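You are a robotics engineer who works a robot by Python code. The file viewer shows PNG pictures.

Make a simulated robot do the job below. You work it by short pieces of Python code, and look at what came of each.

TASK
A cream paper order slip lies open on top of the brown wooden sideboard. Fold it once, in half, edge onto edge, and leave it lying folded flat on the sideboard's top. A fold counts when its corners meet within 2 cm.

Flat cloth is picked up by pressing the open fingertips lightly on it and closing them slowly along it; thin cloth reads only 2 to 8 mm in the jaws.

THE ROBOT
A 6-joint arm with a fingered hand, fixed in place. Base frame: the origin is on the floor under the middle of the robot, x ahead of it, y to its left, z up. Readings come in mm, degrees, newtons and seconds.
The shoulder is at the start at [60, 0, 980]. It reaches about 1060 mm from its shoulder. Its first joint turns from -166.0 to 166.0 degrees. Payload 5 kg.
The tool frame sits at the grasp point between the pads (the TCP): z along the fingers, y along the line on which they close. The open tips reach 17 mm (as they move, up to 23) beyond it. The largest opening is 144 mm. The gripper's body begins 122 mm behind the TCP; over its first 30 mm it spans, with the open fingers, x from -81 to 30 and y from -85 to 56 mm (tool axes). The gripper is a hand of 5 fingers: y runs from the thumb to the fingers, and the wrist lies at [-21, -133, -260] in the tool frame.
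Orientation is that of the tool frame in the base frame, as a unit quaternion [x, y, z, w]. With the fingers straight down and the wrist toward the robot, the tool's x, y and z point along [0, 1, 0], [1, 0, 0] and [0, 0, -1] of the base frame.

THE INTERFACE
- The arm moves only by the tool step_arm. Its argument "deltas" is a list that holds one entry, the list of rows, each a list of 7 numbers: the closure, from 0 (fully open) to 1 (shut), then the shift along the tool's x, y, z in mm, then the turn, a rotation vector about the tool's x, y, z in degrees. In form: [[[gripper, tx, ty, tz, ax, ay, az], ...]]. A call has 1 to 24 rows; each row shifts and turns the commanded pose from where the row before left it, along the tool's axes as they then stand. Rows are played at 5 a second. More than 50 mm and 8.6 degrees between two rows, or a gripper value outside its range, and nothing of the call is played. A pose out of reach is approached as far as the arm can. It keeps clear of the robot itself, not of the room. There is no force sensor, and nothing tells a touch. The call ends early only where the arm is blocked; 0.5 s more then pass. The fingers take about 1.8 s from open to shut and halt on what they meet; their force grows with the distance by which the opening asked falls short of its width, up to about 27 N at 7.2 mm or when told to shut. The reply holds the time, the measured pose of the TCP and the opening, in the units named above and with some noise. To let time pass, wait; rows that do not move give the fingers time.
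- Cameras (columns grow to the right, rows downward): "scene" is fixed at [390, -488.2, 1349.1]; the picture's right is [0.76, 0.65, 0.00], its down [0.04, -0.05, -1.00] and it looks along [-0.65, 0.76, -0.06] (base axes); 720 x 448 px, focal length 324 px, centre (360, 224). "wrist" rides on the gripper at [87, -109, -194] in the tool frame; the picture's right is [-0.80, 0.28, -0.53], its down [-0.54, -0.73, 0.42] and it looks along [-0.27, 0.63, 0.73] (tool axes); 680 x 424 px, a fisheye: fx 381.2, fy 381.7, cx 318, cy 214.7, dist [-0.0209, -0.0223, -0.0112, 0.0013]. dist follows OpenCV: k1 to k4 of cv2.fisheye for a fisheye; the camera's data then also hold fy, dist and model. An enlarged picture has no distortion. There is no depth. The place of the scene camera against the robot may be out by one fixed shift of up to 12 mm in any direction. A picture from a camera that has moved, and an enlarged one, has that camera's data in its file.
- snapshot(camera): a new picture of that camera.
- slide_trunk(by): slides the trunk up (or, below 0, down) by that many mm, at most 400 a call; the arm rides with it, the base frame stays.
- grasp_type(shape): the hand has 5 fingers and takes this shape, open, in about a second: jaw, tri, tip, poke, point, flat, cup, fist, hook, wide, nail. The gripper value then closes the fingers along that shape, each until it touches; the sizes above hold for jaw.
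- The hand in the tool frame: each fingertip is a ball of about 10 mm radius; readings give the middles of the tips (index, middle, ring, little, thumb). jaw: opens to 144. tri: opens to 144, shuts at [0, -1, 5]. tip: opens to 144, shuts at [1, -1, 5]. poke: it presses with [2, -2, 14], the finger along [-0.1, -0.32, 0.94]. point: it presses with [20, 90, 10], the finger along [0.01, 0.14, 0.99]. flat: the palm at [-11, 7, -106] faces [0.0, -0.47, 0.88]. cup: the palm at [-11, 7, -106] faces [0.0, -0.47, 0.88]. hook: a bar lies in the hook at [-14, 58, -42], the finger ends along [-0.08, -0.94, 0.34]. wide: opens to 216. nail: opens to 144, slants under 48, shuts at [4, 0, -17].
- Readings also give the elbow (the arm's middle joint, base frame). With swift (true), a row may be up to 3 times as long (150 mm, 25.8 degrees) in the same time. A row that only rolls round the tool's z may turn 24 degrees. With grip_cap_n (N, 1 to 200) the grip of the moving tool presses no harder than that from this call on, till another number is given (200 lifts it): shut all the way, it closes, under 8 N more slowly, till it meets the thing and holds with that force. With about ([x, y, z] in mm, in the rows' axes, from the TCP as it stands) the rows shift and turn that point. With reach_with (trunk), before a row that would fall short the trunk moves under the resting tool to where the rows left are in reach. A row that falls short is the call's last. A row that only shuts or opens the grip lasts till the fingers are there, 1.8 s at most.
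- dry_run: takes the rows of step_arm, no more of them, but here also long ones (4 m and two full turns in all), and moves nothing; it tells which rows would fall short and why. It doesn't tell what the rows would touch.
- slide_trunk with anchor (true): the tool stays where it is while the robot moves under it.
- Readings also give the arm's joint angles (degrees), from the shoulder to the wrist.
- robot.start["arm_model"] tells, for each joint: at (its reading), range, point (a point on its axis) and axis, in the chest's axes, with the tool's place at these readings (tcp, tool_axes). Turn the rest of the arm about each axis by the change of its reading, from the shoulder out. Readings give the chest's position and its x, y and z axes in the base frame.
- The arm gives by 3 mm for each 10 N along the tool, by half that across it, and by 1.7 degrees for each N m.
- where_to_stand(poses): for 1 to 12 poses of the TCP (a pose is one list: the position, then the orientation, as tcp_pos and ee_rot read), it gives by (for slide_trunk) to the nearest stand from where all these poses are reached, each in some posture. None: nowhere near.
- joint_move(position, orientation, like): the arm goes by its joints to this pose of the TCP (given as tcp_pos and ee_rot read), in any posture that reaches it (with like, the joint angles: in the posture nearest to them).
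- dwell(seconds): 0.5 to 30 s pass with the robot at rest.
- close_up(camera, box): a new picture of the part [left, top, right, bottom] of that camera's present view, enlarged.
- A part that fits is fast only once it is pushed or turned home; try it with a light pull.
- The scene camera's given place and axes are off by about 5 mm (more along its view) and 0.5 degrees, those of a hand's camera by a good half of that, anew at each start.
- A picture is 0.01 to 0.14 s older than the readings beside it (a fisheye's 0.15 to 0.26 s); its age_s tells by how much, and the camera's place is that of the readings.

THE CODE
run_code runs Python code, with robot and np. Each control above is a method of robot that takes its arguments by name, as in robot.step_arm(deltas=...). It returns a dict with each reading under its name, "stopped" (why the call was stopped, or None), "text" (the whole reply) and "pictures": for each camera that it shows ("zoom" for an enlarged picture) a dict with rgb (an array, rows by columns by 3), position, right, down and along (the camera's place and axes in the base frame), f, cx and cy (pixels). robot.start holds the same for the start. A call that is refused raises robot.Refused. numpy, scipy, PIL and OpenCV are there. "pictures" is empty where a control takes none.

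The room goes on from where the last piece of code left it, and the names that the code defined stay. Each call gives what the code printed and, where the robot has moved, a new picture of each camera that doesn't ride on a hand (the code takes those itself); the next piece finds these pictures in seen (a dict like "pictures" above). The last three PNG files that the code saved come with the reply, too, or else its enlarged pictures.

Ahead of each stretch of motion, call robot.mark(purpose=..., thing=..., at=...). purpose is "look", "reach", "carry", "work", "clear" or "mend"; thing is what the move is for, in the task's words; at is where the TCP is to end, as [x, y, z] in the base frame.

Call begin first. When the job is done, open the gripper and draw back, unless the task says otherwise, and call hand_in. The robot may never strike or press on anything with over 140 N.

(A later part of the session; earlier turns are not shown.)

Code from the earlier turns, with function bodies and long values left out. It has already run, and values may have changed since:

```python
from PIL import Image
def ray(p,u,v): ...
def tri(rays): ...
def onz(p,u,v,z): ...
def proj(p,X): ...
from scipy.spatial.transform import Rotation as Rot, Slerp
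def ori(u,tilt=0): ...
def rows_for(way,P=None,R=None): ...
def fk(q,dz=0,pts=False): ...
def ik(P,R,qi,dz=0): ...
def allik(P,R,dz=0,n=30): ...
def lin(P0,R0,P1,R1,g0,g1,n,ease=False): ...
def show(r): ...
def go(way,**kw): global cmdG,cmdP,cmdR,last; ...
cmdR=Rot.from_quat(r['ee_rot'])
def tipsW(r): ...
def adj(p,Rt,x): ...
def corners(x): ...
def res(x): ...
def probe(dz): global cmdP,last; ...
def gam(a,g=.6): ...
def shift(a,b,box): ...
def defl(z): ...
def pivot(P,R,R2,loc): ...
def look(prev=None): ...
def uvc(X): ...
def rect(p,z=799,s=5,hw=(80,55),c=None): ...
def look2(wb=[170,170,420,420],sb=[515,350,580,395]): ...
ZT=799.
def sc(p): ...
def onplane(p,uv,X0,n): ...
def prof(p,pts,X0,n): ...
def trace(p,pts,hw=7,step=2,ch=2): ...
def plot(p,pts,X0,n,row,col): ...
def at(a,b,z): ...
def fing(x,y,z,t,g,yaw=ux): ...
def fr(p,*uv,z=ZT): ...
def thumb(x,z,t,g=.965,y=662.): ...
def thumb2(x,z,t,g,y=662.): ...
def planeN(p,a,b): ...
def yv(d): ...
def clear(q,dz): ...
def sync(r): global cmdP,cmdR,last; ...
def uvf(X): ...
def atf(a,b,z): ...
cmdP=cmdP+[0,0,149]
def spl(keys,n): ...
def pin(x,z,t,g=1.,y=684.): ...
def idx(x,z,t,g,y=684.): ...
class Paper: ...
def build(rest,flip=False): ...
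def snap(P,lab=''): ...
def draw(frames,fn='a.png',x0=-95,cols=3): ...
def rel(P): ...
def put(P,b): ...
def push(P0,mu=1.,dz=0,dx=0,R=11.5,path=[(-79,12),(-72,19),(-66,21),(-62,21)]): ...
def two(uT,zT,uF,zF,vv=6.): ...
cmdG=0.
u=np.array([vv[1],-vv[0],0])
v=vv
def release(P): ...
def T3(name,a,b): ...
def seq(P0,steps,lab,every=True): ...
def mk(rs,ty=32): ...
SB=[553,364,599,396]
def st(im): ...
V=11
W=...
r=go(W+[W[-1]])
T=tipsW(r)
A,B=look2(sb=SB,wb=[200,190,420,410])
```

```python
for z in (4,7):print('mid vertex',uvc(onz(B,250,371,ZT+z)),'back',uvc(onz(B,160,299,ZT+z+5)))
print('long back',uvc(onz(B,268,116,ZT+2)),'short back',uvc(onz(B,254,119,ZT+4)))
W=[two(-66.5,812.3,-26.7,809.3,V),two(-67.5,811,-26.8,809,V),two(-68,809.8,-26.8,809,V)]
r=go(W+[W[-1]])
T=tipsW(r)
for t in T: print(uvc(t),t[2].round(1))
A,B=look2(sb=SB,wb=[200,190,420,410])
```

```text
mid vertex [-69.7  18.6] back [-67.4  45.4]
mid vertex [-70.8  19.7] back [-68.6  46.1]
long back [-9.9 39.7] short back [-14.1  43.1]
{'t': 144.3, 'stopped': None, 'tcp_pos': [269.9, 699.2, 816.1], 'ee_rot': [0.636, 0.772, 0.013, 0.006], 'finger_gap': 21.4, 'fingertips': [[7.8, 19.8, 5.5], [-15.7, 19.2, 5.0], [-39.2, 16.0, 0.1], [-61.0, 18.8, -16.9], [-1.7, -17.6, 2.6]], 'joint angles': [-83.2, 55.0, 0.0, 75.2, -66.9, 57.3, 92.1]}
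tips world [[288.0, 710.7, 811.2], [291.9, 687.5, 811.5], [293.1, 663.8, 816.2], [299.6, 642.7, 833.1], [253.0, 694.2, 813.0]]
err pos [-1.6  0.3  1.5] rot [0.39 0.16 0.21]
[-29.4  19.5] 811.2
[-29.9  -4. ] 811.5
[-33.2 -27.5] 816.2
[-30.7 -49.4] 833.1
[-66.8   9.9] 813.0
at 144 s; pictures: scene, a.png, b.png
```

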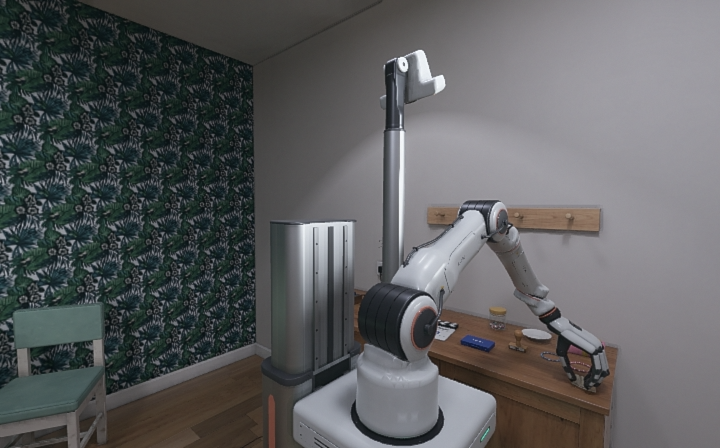

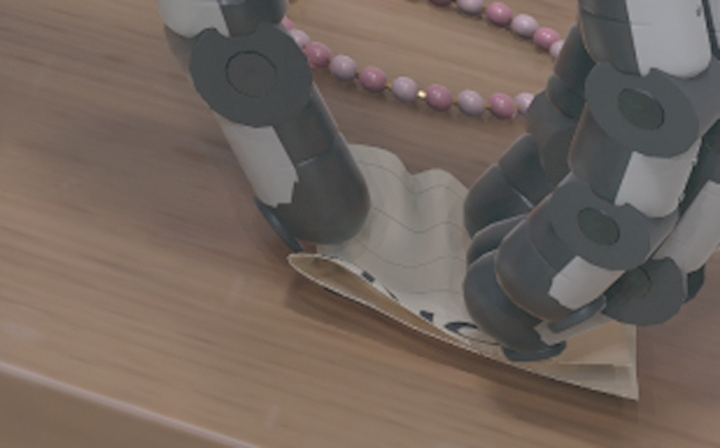

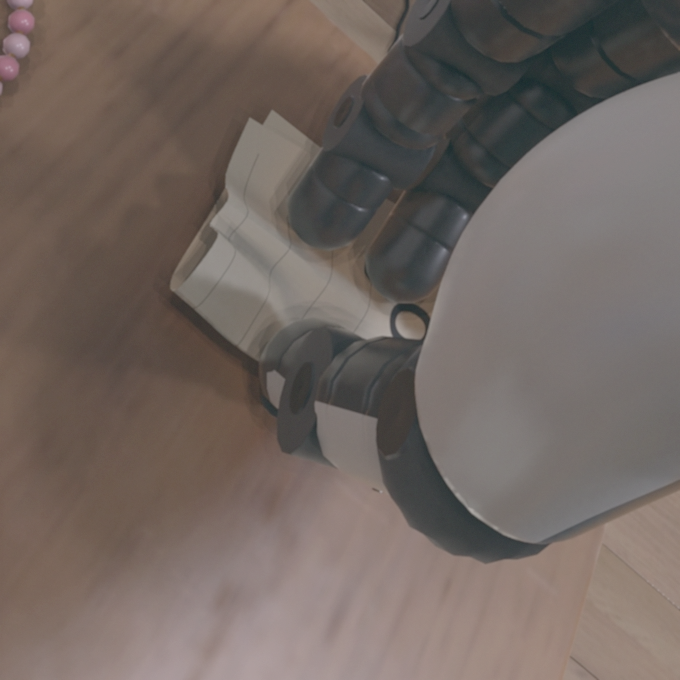

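```python
W=[two(-67.5,816,-27,815,V),two(-68,826,-27,825,V),two(-66,839,-26,837,15),two(-60,846,-24,842,25),two(-56,846,-23,840,32)]
V=32
robot.mark(purpose='work',thing='fold of the order slip',at=[float(x) for x in W[-1][0]])
r=go(W+[W[-1]]*2)
T=tipsW(r)
for t in T: print(uvc(t),t[2].round(1))
A,B=look2(sb=SB,wb=[200,190,420,410])
```

```text
{'t': 145.9, 'stopped': None, 'tcp_pos': [274.3, 719.9, 850.1], 'ee_rot': [0.636, 0.769, -0.046, -0.04], 'finger_gap': 14.7, 'fingertips': [[8.0, 16.2, 5.5], [-15.0, 18.0, 4.9], [-39.5, 16.5, -0.6], [-60.0, 20.0, -17.5], [-0.3, -17.6, 4.3]], 'joint angles': [-80.0, 56.1, 0.0, 65.0, -52.7, 61.9, 73.3]}
tips world [[287.9, 730.7, 842.7], [294.1, 708.4, 843.0], [297.9, 684.2, 848.6], [307.1, 665.0, 864.9], [256.7, 716.2, 848.0]]
err pos [-1.8 -1.2  1.9] rot [ 0.15  0.13 -0.03]
[-25.7  39.1] 842.7
[-23.8  16.1] 843.0
[-24.7  -8.4] 848.6
[-19.1 -28.9] 864.9
[-59.1  30.8] 848.0
at 146 s; pictures: scene, a.png, b.png
```

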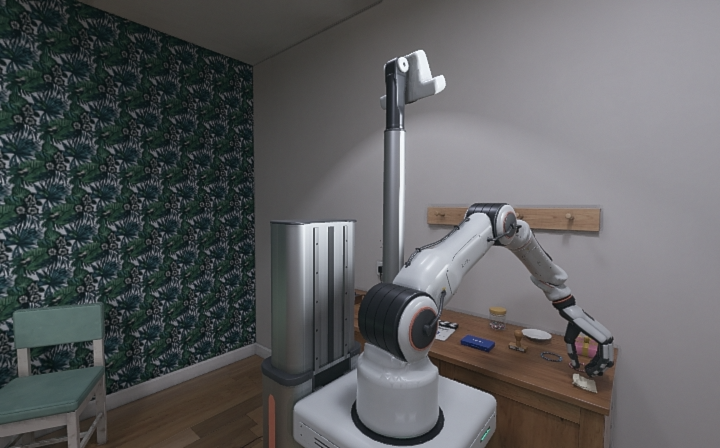

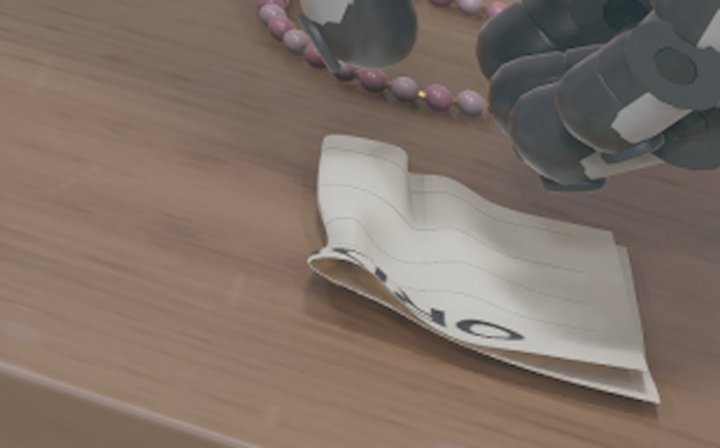

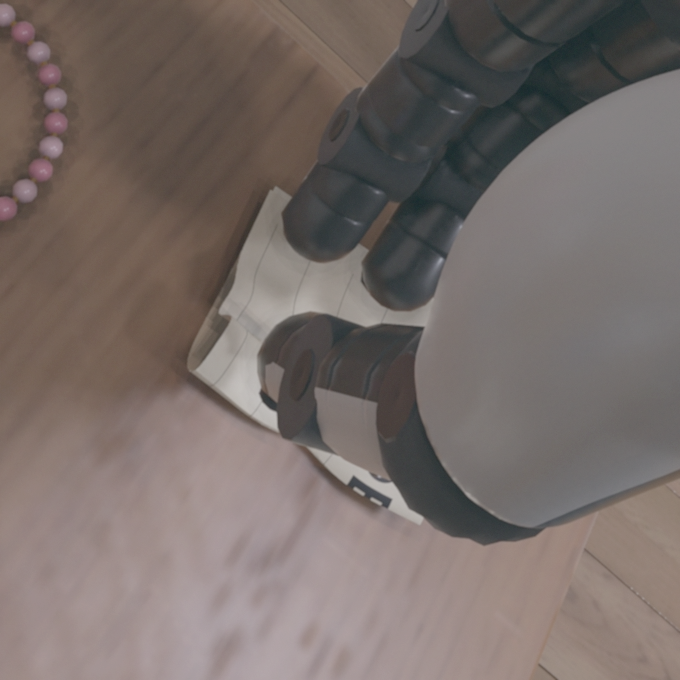

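```python
sbk=T3('short back',(611,232),(272,189))
lb=T3('long back',(626,248),(276,185))
vb=T3('vertex back',(326,137),(190,371))
c6=T3('crest6',(406,151),(231,316))
vf=T3('vertex front',(307,262),(420,524))
o,d=ray(sc(A),660,403)
for z in(1.5,3,5):
    lf=onz(sc(A),660,403,ZT+z);print('long front',z,uvc(lf),np.linalg.norm(lf-lb).round(1))
lf=onz(sc(A),660,403,ZT+3)
n_=np.cross(lf-vf,[0,0,1]);n_/=np.linalg.norm(n_)
prof(sc(A),[(646,371),(580,362),(520,350),(460,340),(425,320),(390,292),(360,265),(330,257),(307,262),(330,279),(380,303),(440,340),(520,368),(590,386),(660,403)],lf,n_)
print('back');prof(sc(A),[(611,232),(550,220),(500,205),(445,177),(410,174),(406,151),(365,139),(326,137),(318,180)],lb,v)
A2=robot.close_up(camera='scene',box=[570,372,598,393])['pictures']['zoom'];Image.fromarray(st(A2['rgb'])).save('c.png')
B2=robot.close_up(camera='wrist',box=[245,245,345,345])['pictures']['zoom'];Image.fromarray(st(B2['rgb'])).save('d.png')
```

```text
short back [-10.4  44.6] 3.6 [0.7 0.7]
long back [-7.7 43.4] 1.3 [0.7 0.7]
vertex back [-64.7  45.5] 10.5 [0.4 0.4]
crest6 [-49.3  42.7] 12.7 [0.1 0.1]
vertex front [-72.2 -25.7] 14.0 [0.5 0.5]
long front 1.5 [-10.6 -27. ] 70.5
long front 3 [-11.  -30.1] 73.7
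long front 5 [-11.5 -34.3] 77.9
   (646, 371) [-13.5 -30. ] 9.0 s 0
   (580, 362) [-24.6 -29.1] 7.3 s 11.3
   (520, 350) [-34.9 -28.4] 6.6 s 21.6
   (460, 340) [-45.3 -27.6] 5.4 s 32.0
   (425, 320) [-51.5 -27.2] 7.8 s 38.7
   (390, 292) [-57.8 -26.7] 12.0 s 46.3
   (360, 265) [-63.3 -26.3] 16.2 s 53.2
   (330, 257) [-68.6 -25.9] 16.3 s 58.6
   (307, 262) [-72.7 -25.6] 13.9 s 63.3
   (330, 279) [-68.5 -25.9] 11.5 s 68.2
   (380, 303) [-59.5 -26.6] 9.0 s 77.5
   (440, 340) [-48.7 -27.4] 4.3 s 89.3
   (520, 368) [-34.8 -28.4] 2.7 s 103.4
   (590, 386) [-22.8 -29.3] 2.8 s 115.4
   (660, 403) [-11.  -30.1] 3.0 s 127.2
back
   (611, 232) [-11.2  43.4] 3.9 s 0
   (550, 220) [-22.3  43.4] 3.6 s 11.1
   (500, 205) [-31.6  43.4] 4.5 s 20.4
   (445, 177) [-41.9  43.4] 8.2 s 31.4
   (410, 174) [-48.4  43.4] 7.2 s 38.0
   (406, 151) [-49.4  43.4] 12.3 s 43.2
   (365, 139) [-57.1  43.4] 13.1 s 51.0
   (326, 137) [-64.5  43.4] 11.6 s 58.5
   (318, 180) [-65.7  43.4] 1.2 s 69.0
at 146 s; pictures: c.png, d.png
```

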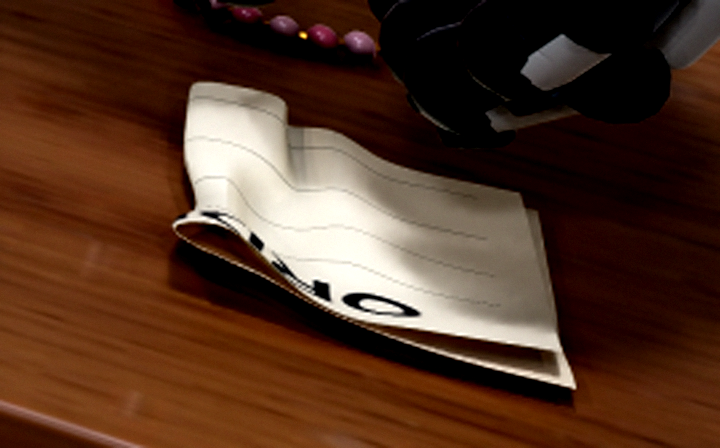

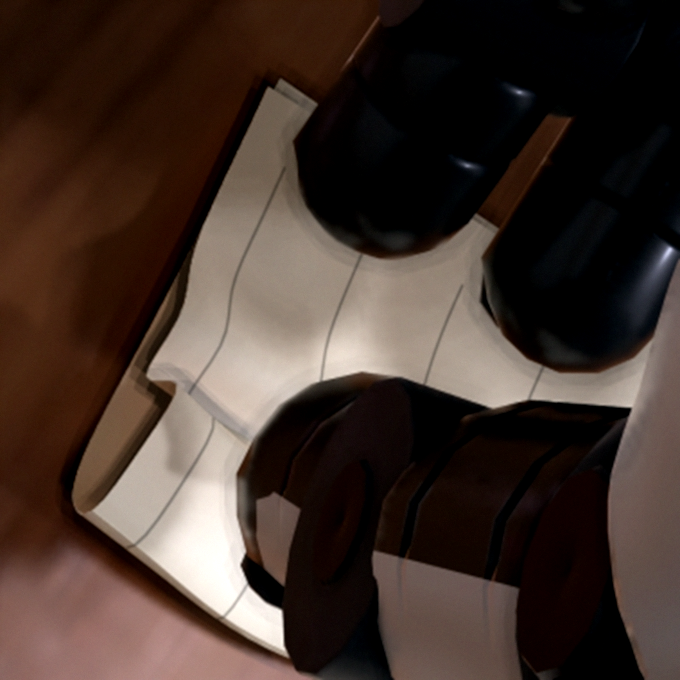

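```python
V=33
W=[two(-51,838,-21.5,830,V),two(-48,829,-21,820,V),two(-47,823.5,-21,814,V),two(-47,820,-21,810,V),
   two(-51,817.5,-21.3,810,V),two(-55,815.3,-21.6,809.7,V),two(-59,813.5,-21.8,809.5,V),two(-62.5,812,-21.8,809.3,V),two(-65,810.3,-21.6,809.2,V)]
robot.mark(purpose='work',thing='fold of the order slip',at=[float(x) for x in W[-1][0]])
r=go(W+[W[-1]])
T=tipsW(r)
for t in T: print(uvc(t),t[2].round(1))
A,B=look2(sb=SB,wb=[200,190,420,410])
```

```text
{'t': 148.4, 'stopped': None, 'tcp_pos': [269.3, 720.7, 818.2], 'ee_rot': [0.636, 0.772, 0.009, 0.007], 'finger_gap': 24.8, 'fingertips': [[8.7, 20.9, 4.7], [-15.2, 20.9, 4.6], [-38.7, 17.4, 0.1], [-60.5, 21.4, -16.4], [0.1, -20.9, 3.5]], 'joint angles': [-83.4, 58.5, 0.0, 68.3, -65.1, 60.1, 87.4]}
tips world [[288.2, 733.3, 814.0], [292.8, 709.8, 814.1], [293.8, 686.0, 818.5], [301.5, 665.3, 835.0], [248.9, 716.8, 814.2]]
err pos [-2.2 -0.6  3.3] rot [ 0.06 -0.11  0.2 ]
[-24.9  41.6] 814.0
[-24.8  17.7] 814.1
[-28.3  -5.8] 818.5
[-24.6 -27.6] 835.0
[-66.7  32.9] 814.2
at 148 s; pictures: scene, a.png, b.png
```

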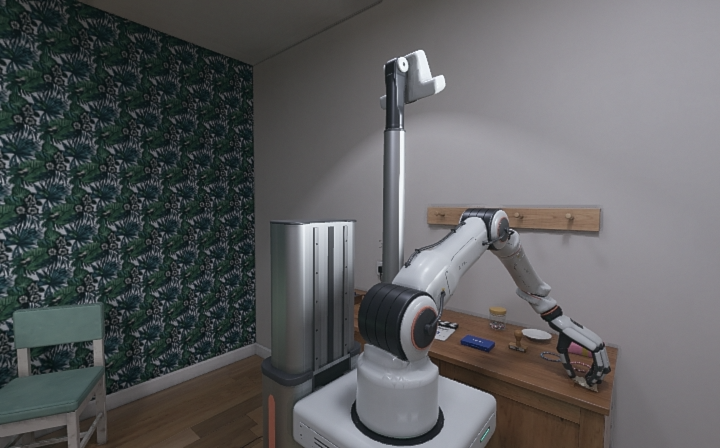

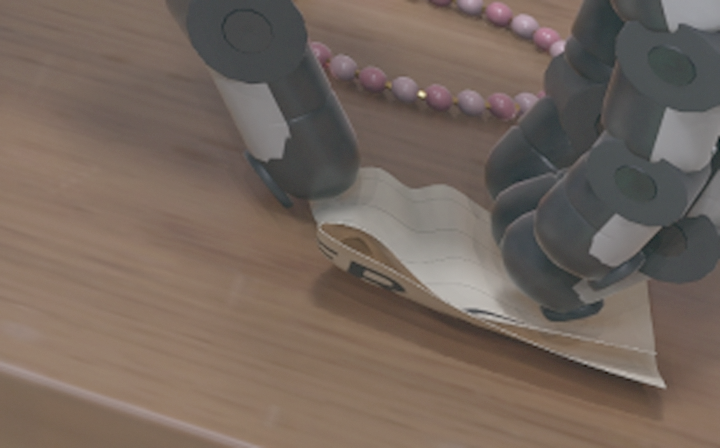

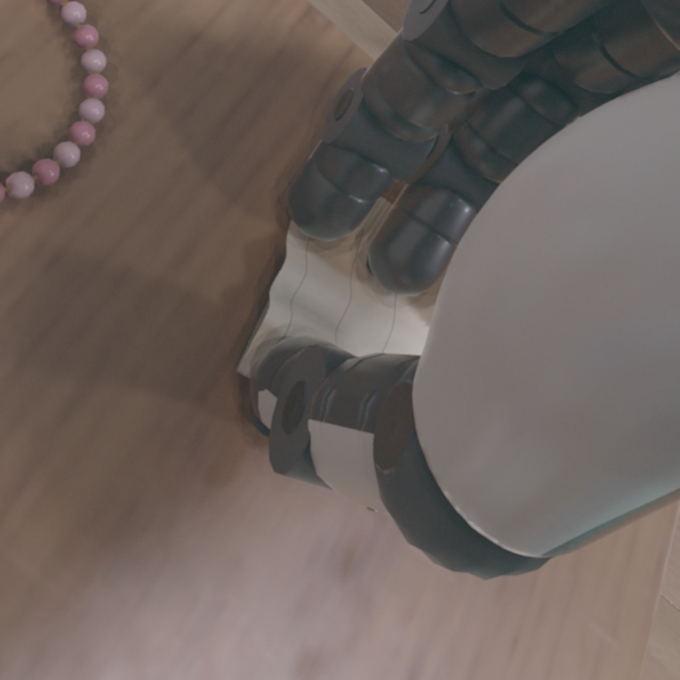

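```python
W=[two(-65,816,-22,815,V),two(-66,827,-22,826,V),two(-67,841,-23,838,27),two(-68,850,-24,846,12),two(-68,852,-25,846,-4),two(-68,850,-25,843,-14)]
robot.mark(purpose='work',thing='fold of the order slip',at=[float(x) for x in W[-1][0]])
r=go(W+[W[-1]]*2)
T=tipsW(r)
for t in T: print(uvc(t),t[2].round(1))
A,B=look2(sb=SB,wb=[190,170,410,390])
```

```text
{'t': 150.1, 'stopped': None, 'tcp_pos': [276.7, 673.1, 852.4], 'ee_rot': [0.635, 0.771, -0.041, -0.038], 'finger_gap': 24.0, 'fingertips': [[8.1, 21.1, 5.6], [-15.2, 20.9, 4.6], [-39.2, 21.7, 0.2], [-61.1, 24.7, -16.6], [-0.4, -23.3, 4.0]], 'joint angles': [-79.2, 48.3, 0.0, 79.2, -54.6, 55.1, 80.2]}
tips world [[295.1, 685.0, 844.5], [299.5, 662.1, 845.4], [305.3, 638.8, 849.5], [314.3, 618.1, 865.7], [253.6, 668.2, 851.0]]
err pos [-1.2 -1.5  0.7] rot [ 0.41 -0.14  0.2 ]
[-27.2  -7.1] 844.5
[-27.2 -30.4] 845.4
[-25.8 -54.4] 849.5
[-20.9 -76.4] 865.7
[-71.1 -15.8] 851.0
at 150 s; pictures: scene, a.png, b.png
```

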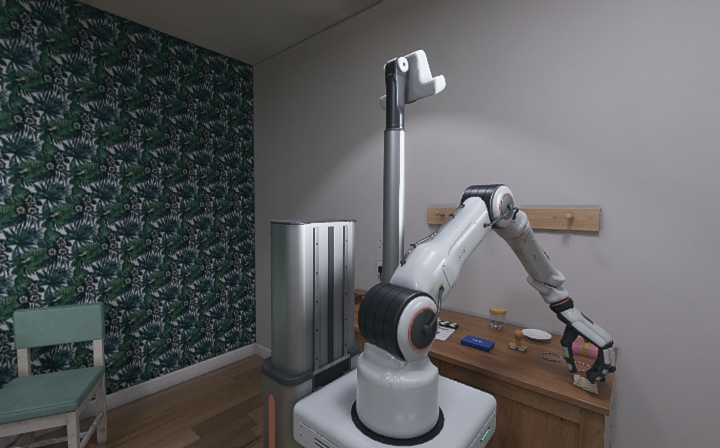

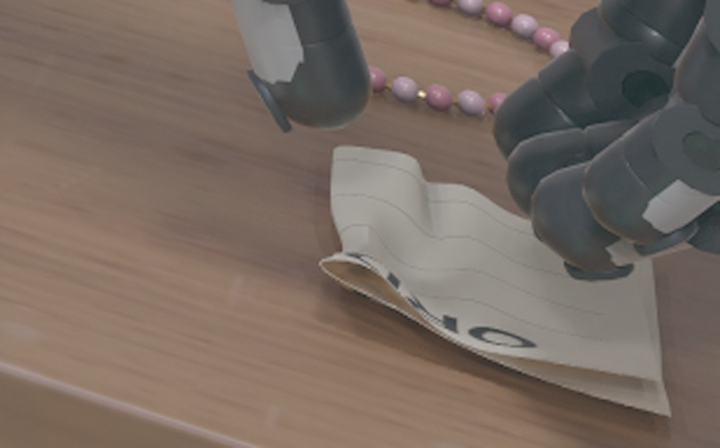

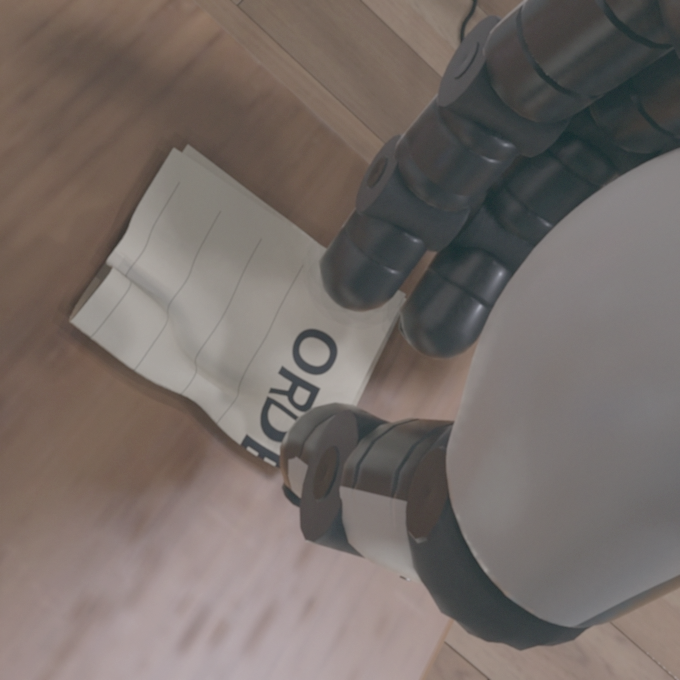

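```python
vb=T3('vertex back',(336,148),(70,319))
c6=T3('crest6',(415,158),(113,268))
sf=T3('short front',(662,381),(400,290))
lf=T3('long front',(670,415),(406,294))
print('long back',uvc(onz(B,187,144,ZT+1.5)),'short back',uvc(onz(B,173,148,ZT+3.5)))
for vv in(-26,):
  prof(sc(A),[(662,381),(590,369),(530,357),(470,342),(435,320),(400,292),(370,266),(343,258),(319,264),(345,282),(395,308),(450,342),(530,372),(600,396),(670,415)],at(0,vv,0),v)
A2=robot.close_up(camera='scene',box=[571,373,599,394])['pictures']['zoom'];Image.fromarray(st(A2['rgb'])).save('c.png')
B2=robot.close_up(camera='wrist',box=[205,230,305,330])['pictures']['zoom'];Image.fromarray(st(B2['rgb'])).save('d.png')
```

```text
vertex back [-62.4  43.1] 9.7 [0.2 0.2]
crest6 [-47.6  40.8] 12.4 [0.3 0.3]
short front [-10.4 -31.3] 8.6 [0.6 0.6]
long front [ -8.8 -35.3] 4.0 [1.2 1.2]
long back [-3.2 39.3] short back [-7.5 42.2]
   (662, 381) [-10.2 -26. ] 5.8 s 0
   (590, 369) [-22.5 -26. ] 4.8 s 12.3
   (530, 357) [-32.9 -26. ] 4.5 s 22.7
   (470, 342) [-43.4 -26. ] 4.7 s 33.2
   (435, 320) [-49.6 -26. ] 7.8 s 40.1
   (400, 292) [-56. -26.] 12.1 s 47.8
   (370, 266) [-61.5 -26. ] 16.3 s 54.7
   (343, 258) [-66.3 -26. ] 16.8 s 59.6
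   (319, 264) [-70.5 -26. ] 14.2 s 64.5
   (345, 282) [-65.8 -26. ] 11.6 s 70.0
   (395, 308) [-56.7 -26. ] 8.4 s 79.6
   (450, 342) [-46.8 -26. ] 3.7 s 90.5
   (530, 372) [-32.8 -26. ] 1.2 s 104.8
   (600, 396) [-20.6 -26. ] -0.5 s 117.1
   (670, 415) [ -8.6 -26. ] -1.1 s 129.1
at 150 s; pictures: c.png, d.png
```

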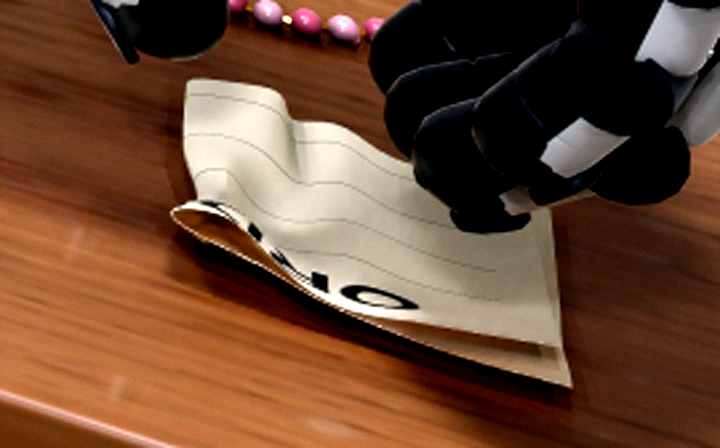

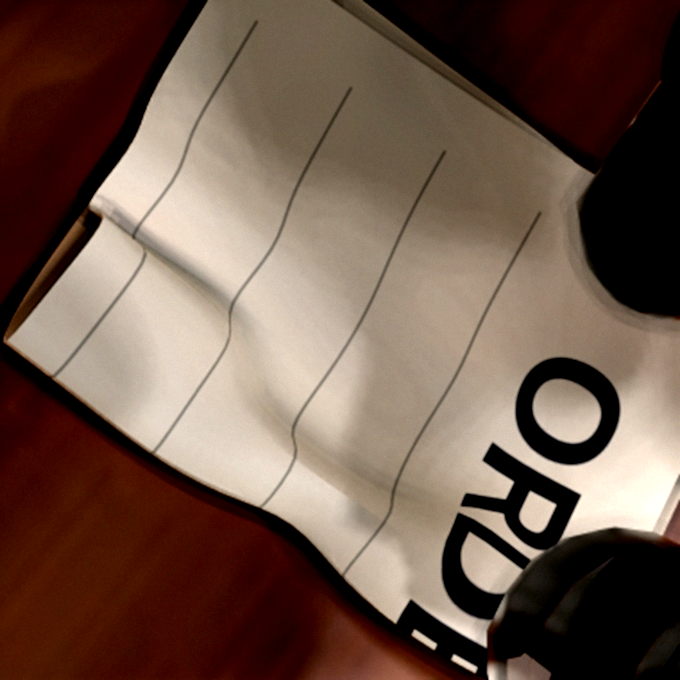

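```python
def twoy(uT,vT,zT,span,zF,yaw):
    u2=Rot.from_euler('z',yaw,degrees=True).apply(u)
    d=np.array([span,zF-zT]);L=np.linalg.norm(d);s=np.sqrt(L*L-4.);g=(164.3-s)/143.8
    t=np.degrees(np.arctan2(-d[1],d[0])-np.arctan2(2.,s));R=ori(u2,t)
    X=at(uT,vT,zF)+span*u2
    return (X-R.apply([0,82-71.5*g,6.2]),R,float(g))
W=[twoy(-66,-17,845,42,838,-4),twoy(-63,-19.5,837,41,830,-8),twoy(-62,-20,828,40,821,-11),twoy(-62,-20,821,40,814,-11),twoy(-62.5,-20,817,40.5,810.5,-11),
   twoy(-64,-20,814,42,810,-11),twoy(-65.5,-20,811.5,43.5,809.7,-11),twoy(-66.5,-20,810,44.8,809.5,-11)]
print(robot.dry_run(deltas=[rows_for(W)])['text'][:300])
robot.mark(purpose='work',thing='fold of the order slip',at=[float(x) for x in W[-1][0]])
r=go(W+[W[-1]])
T=tipsW(r)
for t in T: print(uvc(t),t[2].round(1))
A,B=look2(sb=SB,wb=[190,170,410,390])
```

```text
every row is in reach
fingertips at the last pose, as now bent (base frame): [[302.0, 672.0, 810.0], [301.0, 649.0, 811.0], [302.0, 625.0, 816.0], [305.0, 603.0, 833.0], [257.0, 664.0, 810.0]]
{'t': 152.3, 'stopped': None, 'tcp_pos': [279.1, 664.4, 818.0], 'ee_rot': [0.708, 0.706, 0.014, 0.01], 'finger_gap': 26.7, 'fingertips': [[8.9, 22.5, 4.9], [-16.3, 21.5, 4.8], [-39.7, 22.9, 0.4], [-60.7, 25.5, -17.2], [-0.4, -23.3, 4.0]], 'joint angles': [-83.0, 54.1, 0.0, 77.0, -67.0, 64.5, 97.4]}
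tips world [[301.8, 673.3, 813.9], [300.7, 648.1, 813.8], [301.9, 624.6, 818.2], [303.8, 603.5, 835.7], [255.9, 664.1, 813.2]]
err pos [-1.9 -0.4  3.1] rot [ 0.33 -0.03  0.01]
[-22.9 -19.8] 813.9
[-28.6 -44.4] 813.8
[-31.9 -67.6] 818.2
[-33.9 -88.7] 835.7
[-69.6 -20.2] 813.2
at 152 s; pictures: scene, a.png, b.png
```

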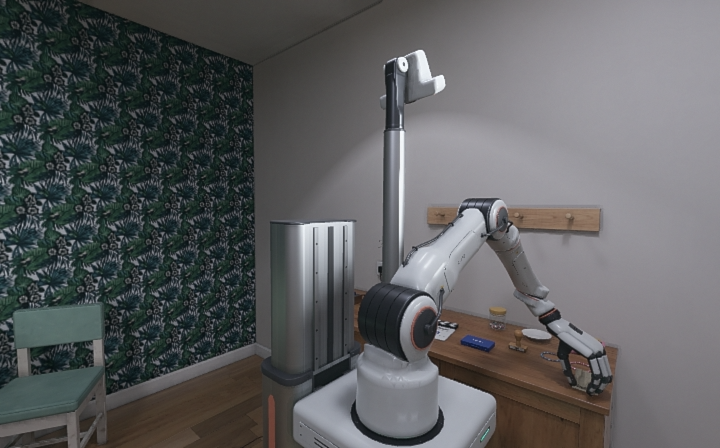

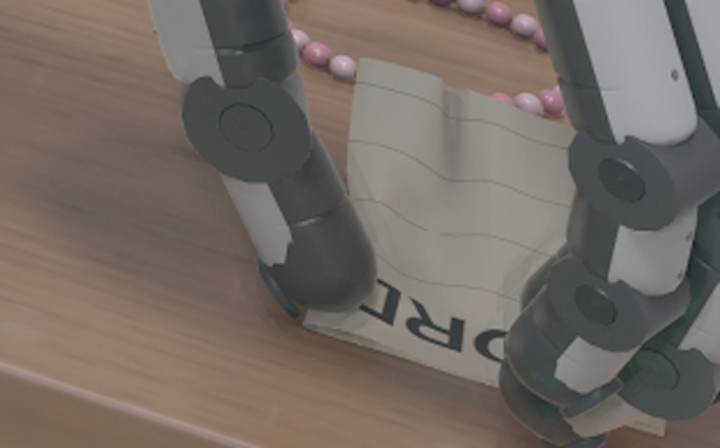

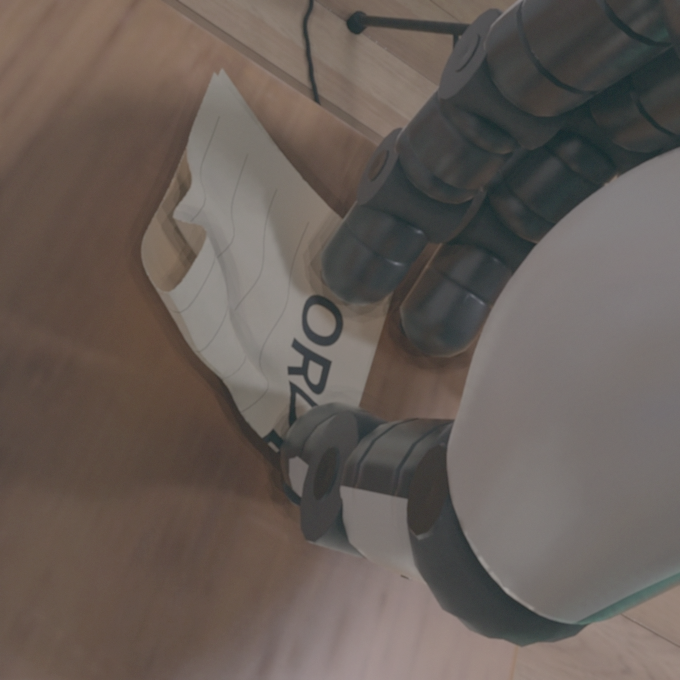

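```python
W=[twoy(-66.5,-20,810,43.2,808.8,-11),twoy(-66.5,-20,810,41.4,808.5,-11),twoy(-66.5,-20,810,39.8,808.5,-11)]
r=go(W+[W[-1]])
T=tipsW(r)
for t in T: print(uvc(t),t[2].round(1))
A,B=look2(sb=[553,364,603,400],wb=[190,170,410,390])
```

```text
{'t': 153.9, 'stopped': None, 'tcp_pos': [278.8, 663.8, 817.2], 'ee_rot': [0.707, 0.707, 0.005, 0.002], 'finger_gap': 18.0, 'fingertips': [[8.5, 20.0, 5.7], [-15.1, 17.8, 5.8], [-39.2, 14.1, -0.7], [-60.7, 17.0, -16.8], [-0.2, -19.9, 4.3]], 'joint angles': [-82.7, 53.8, 0.0, 77.0, -65.2, 63.9, 96.2]}
tips world [[298.9, 672.3, 811.7], [296.7, 648.7, 811.5], [292.9, 624.6, 817.9], [295.6, 603.0, 833.9], [258.9, 663.6, 812.7]]
err pos [ 0.2 -1.   2.8] rot [0.24 0.15 0.17]
[-25.9 -20.2] 811.7
[-32.5 -43. ] 811.5
[-40.7 -66. ] 817.9
[-42.1 -87.7] 833.9
[-66.7 -21.3] 812.7
at 154 s; pictures: scene, a.png, b.png
```

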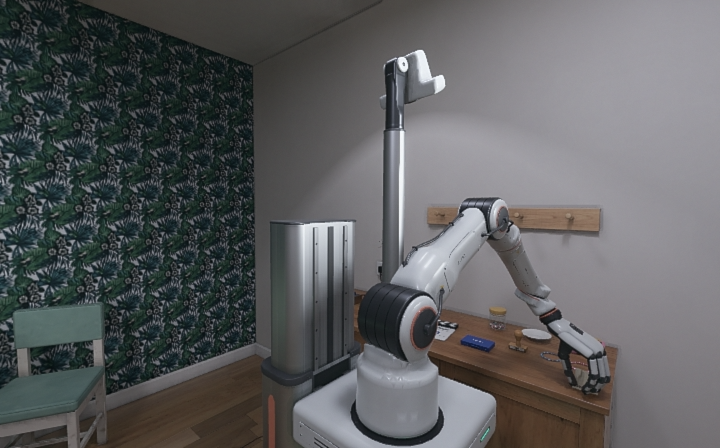

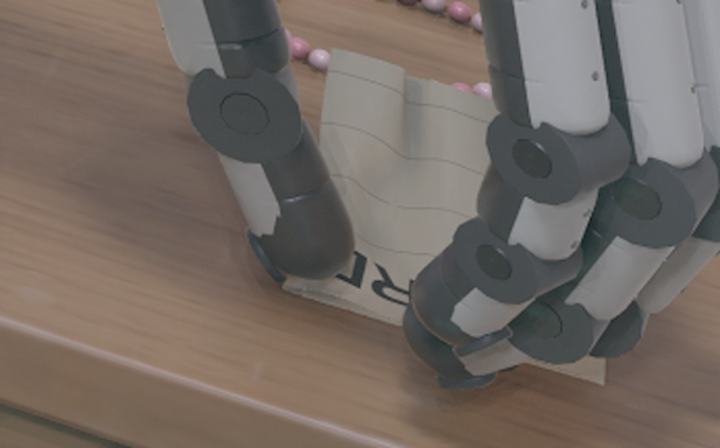

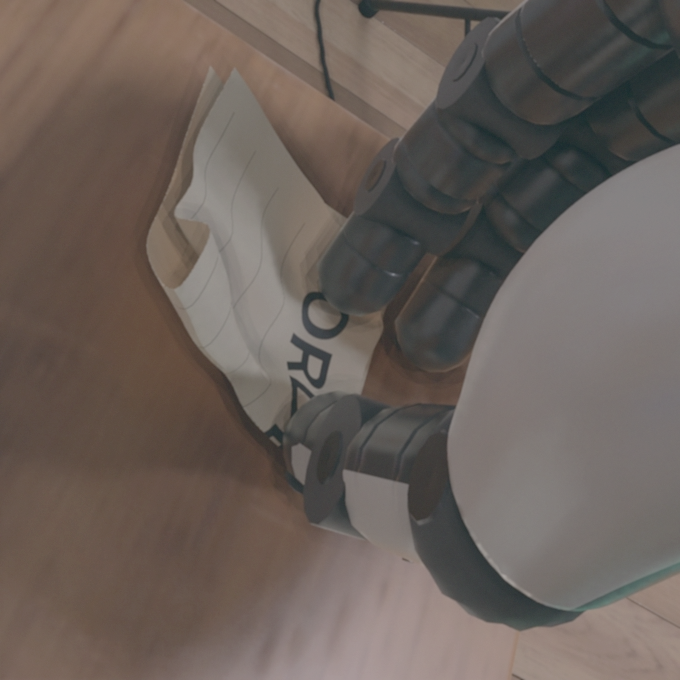

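```python
W=[twoy(-66.5,-20,814.5,40.5,814,-11),twoy(-67,-20,822,42,822,-11),twoy(-69,-20,836,46,836,-11),twoy(-73,-19,853,55,853,-10),twoy(-78,-17,868,66,868,-8)]
robot.mark(purpose='clear',thing='order slip',at=[float(x) for x in W[-1][0]])
r=go(W+[W[-1]]*2)
A,B=look2(sb=SB,wb=[190,190,410,410])
A2=robot.close_up(camera='scene',box=[571,373,599,394])['pictures']['zoom'];Image.fromarray(st(A2['rgb'])).save('c.png')
```

```text
{'t': 155.5, 'stopped': None, 'tcp_pos': [280.2, 665.8, 872.7], 'ee_rot': [0.689, 0.724, 0.013, 0.009], 'finger_gap': 43.4, 'fingertips': [[8.5, 32.8, 5.4], [-16.6, 33.6, 4.8], [-38.1, 32.6, 0.0], [-61.1, 35.6, -17.3], [-0.4, -33.8, 3.7]], 'joint angles': [-82.9, 47.9, 0.0, 79.2, -65.9, 65.7, 91.4]}
tips world [[312.7, 675.9, 868.4], [314.7, 650.9, 868.9], [314.6, 629.4, 873.5], [318.2, 606.4, 890.8], [246.6, 663.8, 867.9]]
err pos [ 0.4 -1.5 -0.5] rot [ 0.28 -0.04  0.01]
at 156 s; pictures: scene, a.png, b.png, c.png
```

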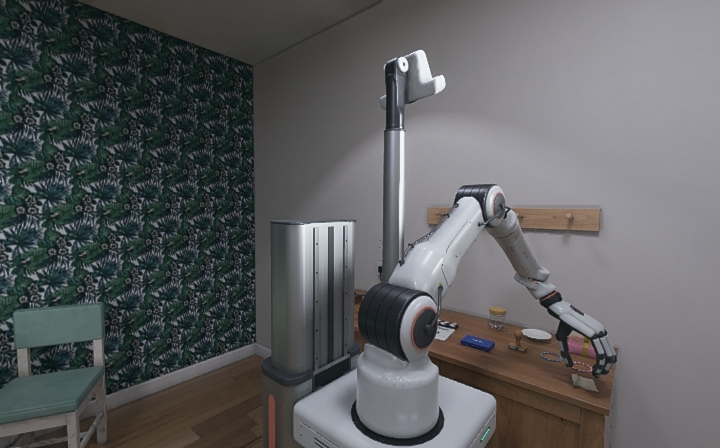

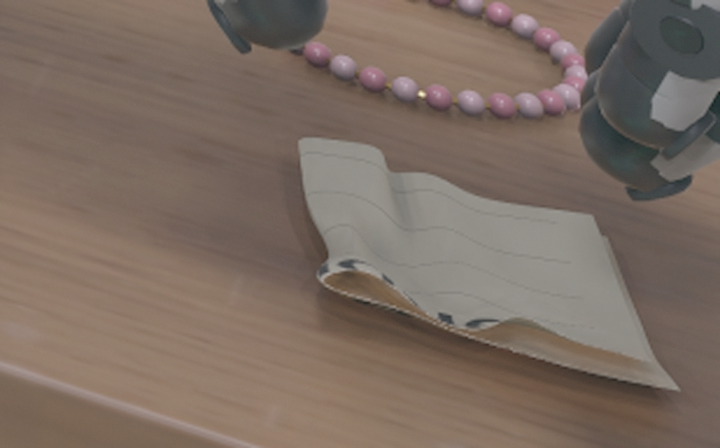

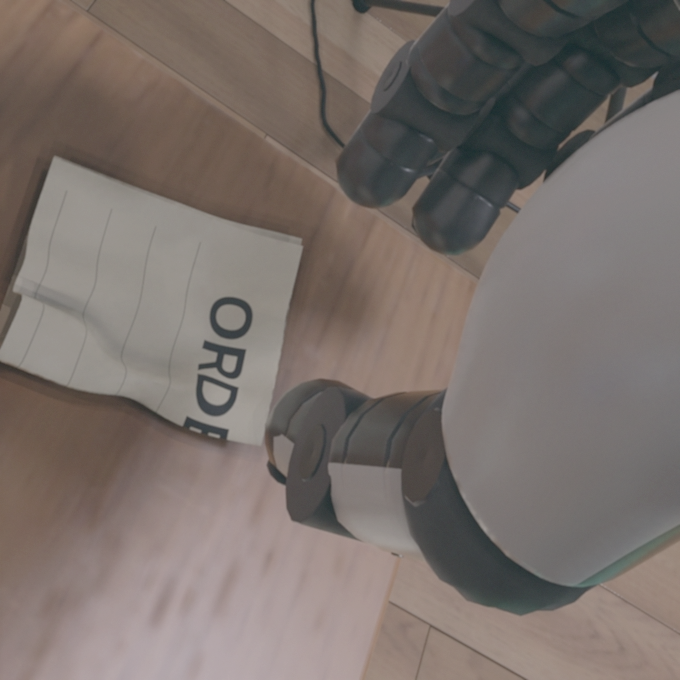

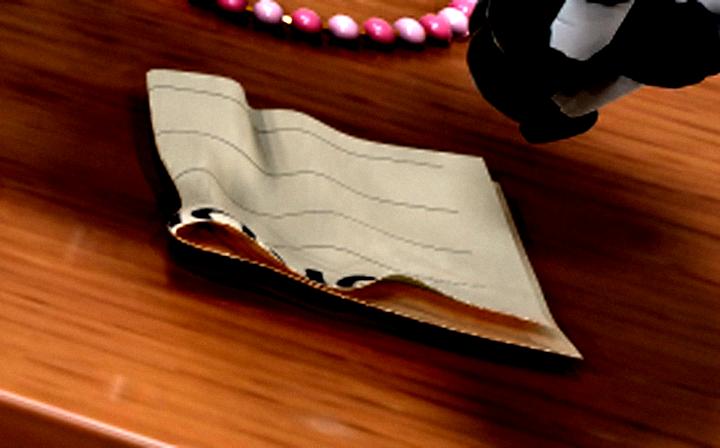

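```python
Bo=B
sbk=T3('short back',(592,214),(55,156))
sf=T3('short front',(657,363),(303,246))
lf=T3('long front',(680,391),(302,238))
vf=T3('vertex front',(318,277),(261,445))
c6=T3('crest6',(380,150),(13,292))
vb=T3('vertex back',(300,141),(-3,360))
lb=T3('long back',(607,237),(56,157))
print('gaps',np.linalg.norm(sbk-lb),np.linalg.norm(sf-lf),'width',np.linalg.norm(lb-lf),np.linalg.norm(vb-vf))
n_=np.cross(lf-vf,[0,0,1]);n_/=np.linalg.norm(n_)
prof(sc(A),[(657,363),(590,345),(520,319),(480,329),(440,323),(400,293),(370,273),(340,270),(318,277),(340,295),(400,311),(460,333),(530,354),(600,375),(680,391)],lf,n_)
B=robot.close_up(camera='wrist',box=[170,215,320,365])['pictures']['zoom'];Image.fromarray(gam(B['rgb'])).save('b.png')
```

```text
short back [-13.7  46.1] 6.2 [0.8 0.8]
short front [-11.1 -28.7] 11.0 [0.5 0.5]
long front [ -6.9 -29.6] 6.7 [0.9 0.9]
vertex front [-70.2 -29.1] 13.0 [0.8 0.8]
crest6 [-54.   43.4] 11.4 [0.3 0.3]
vertex back [-69.8  40.7] 10.5 [0.2 0.2]
long back [-11.2  45.3] 1.9 [0.5 0.5]
gaps 5.0203075372493915 6.075964977838744 width 75.13514722264146 69.78398660859335
   (657, 363) [-11.7 -29.5] 11.1 s 0
   (590, 345) [-23.1 -29.5] 11.6 s 11.4
   (520, 319) [-35.2 -29.4] 13.8 s 23.7
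   (480, 329) [-42.1 -29.3] 9.6 s 31.7
   (440, 323) [-49.1 -29.2] 8.9 s 38.8
   (400, 293) [-56.3 -29.2] 13.4 s 47.3
   (370, 273) [-61.7 -29.1] 16.3 s 53.4
   (340, 270) [-67.  -29.1] 15.4 s 58.8
   (318, 277) [-70.9 -29.1] 12.8 s 63.5
   (340, 295) [-66.8 -29.1] 10.0 s 68.4
   (400, 311) [-56.1 -29.2] 9.5 s 79.1
   (460, 333) [-45.5 -29.3] 7.7 s 89.9
   (530, 354) [-33.3 -29.4] 6.7 s 102.2
   (600, 375) [-21.2 -29.5] 5.7 s 114.3
   (680, 391) [ -7.6 -29.6] 6.3 s 127.9
at 156 s; pictures: b.png
```

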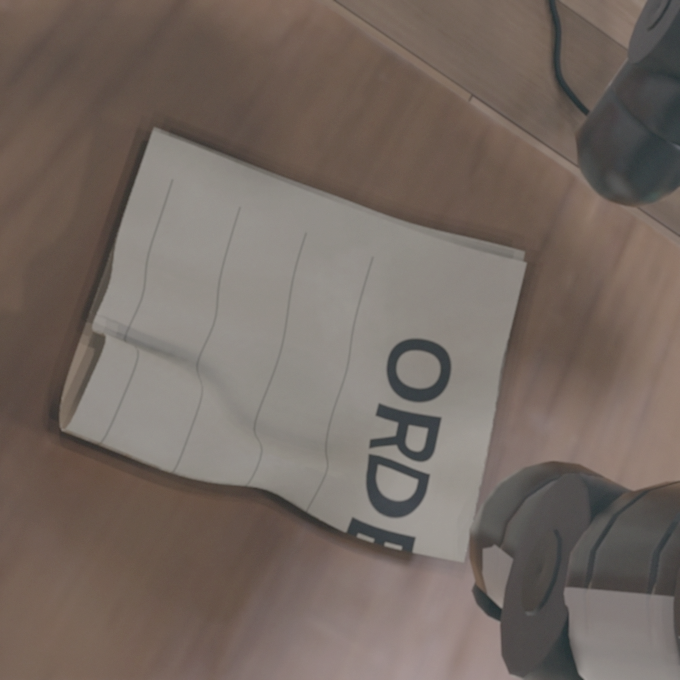

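```python
P1=cmdP+np.array([0,-45,115.])
W=lin(cmdP,cmdR,P1,cmdR,cmdG,0.0,8,ease=True)
d=robot.dry_run(deltas=[rows_for(W)]);print(d['text'][:300])
if 'every row is in reach' in d['text']:
    robot.mark(purpose='clear',thing='order slip',at=[float(x) for x in P1])
    r=go(W)
    robot.dwell(seconds=2)
    A=robot.close_up(camera='scene',box=SB)['pictures']['zoom']
    w=robot.snapshot(camera='wrist')['pictures']['wrist'];c=proj(w,at(-40,8,ZT+5));print(c)
    B=robot.close_up(camera='wrist',box=[int(c[0]-55),int(c[1]-55),int(c[0]+55),int(c[1]+55)])['pictures']['zoom']
    C=robot.close_up(camera='scene',box=[425,295,635,425])['pictures']['zoom']
    for n,p in zip('abc',(A,B,C)):Image.fromarray(gam(p['rgb'])).save(n+'.png')
```

```text
every row is in reach
fingertips at the last pose, as now bent (base frame): [[311.0, 630.0, 983.0], [313.0, 606.0, 984.0], [314.0, 583.0, 989.0], [318.0, 561.0, 1006.0], [245.0, 619.0, 983.0]]
{'t': 157.6, 'stopped': None, 'tcp_pos': [278.4, 620.5, 989.1], 'ee_rot': [0.689, 0.724, 0.013, 0.009], 'finger_gap': 122.6, 'fingertips': [[8.3, 70.7, 5.8], [-15.7, 70.6, 5.9], [-38.5, 71.6, 0.7], [-59.8, 67.4, -20.2], [-0.1, -72.4, 3.9]], 'joint angles': [-82.4, 31.8, 0.0, 88.6, -64.8, 71.0, 83.7]}
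tips world [[348.7, 632.3, 985.6], [349.8, 608.3, 985.3], [351.8, 585.6, 990.4], [348.0, 564.0, 1011.1], [206.2, 616.8, 982.9]]
err pos [-1.4 -1.8  0.9] rot [ 0.28 -0.04  0.01]
[152.70123602 299.08871525]
at 160 s; pictures: scene, a.png, b.png, c.png
```

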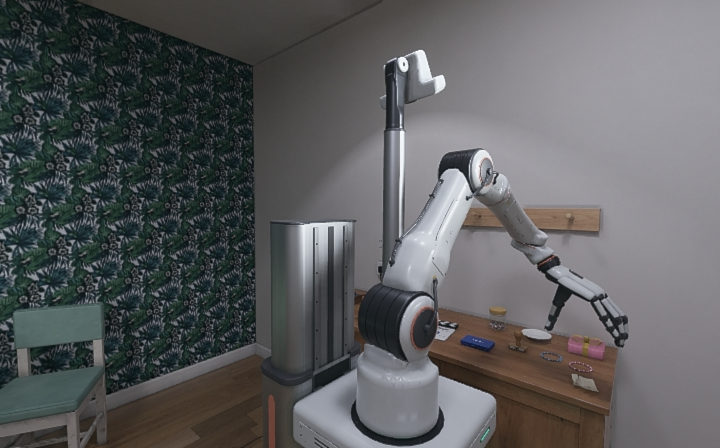

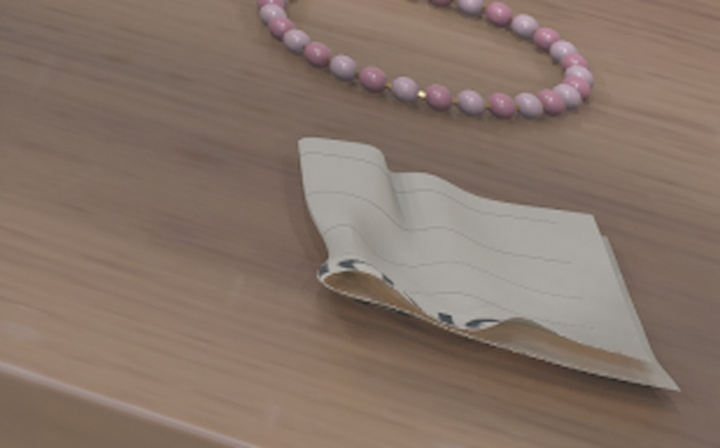

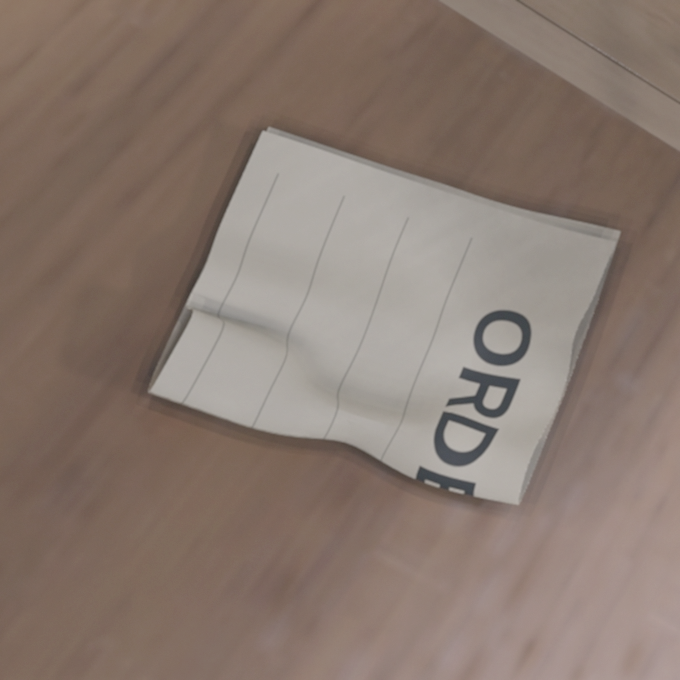

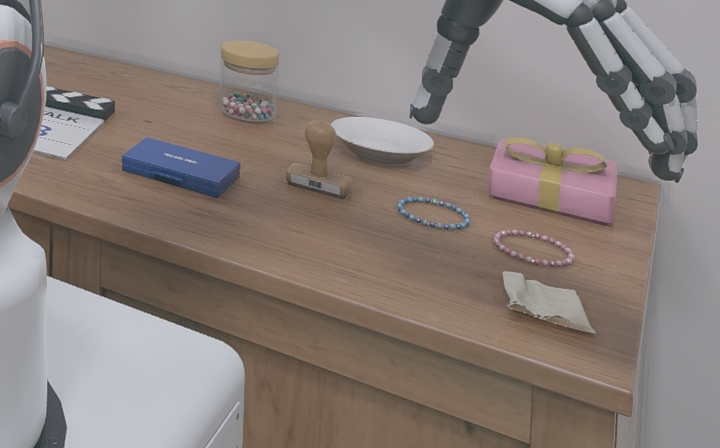

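Request:
hand_in()

```text
Handed in.
```

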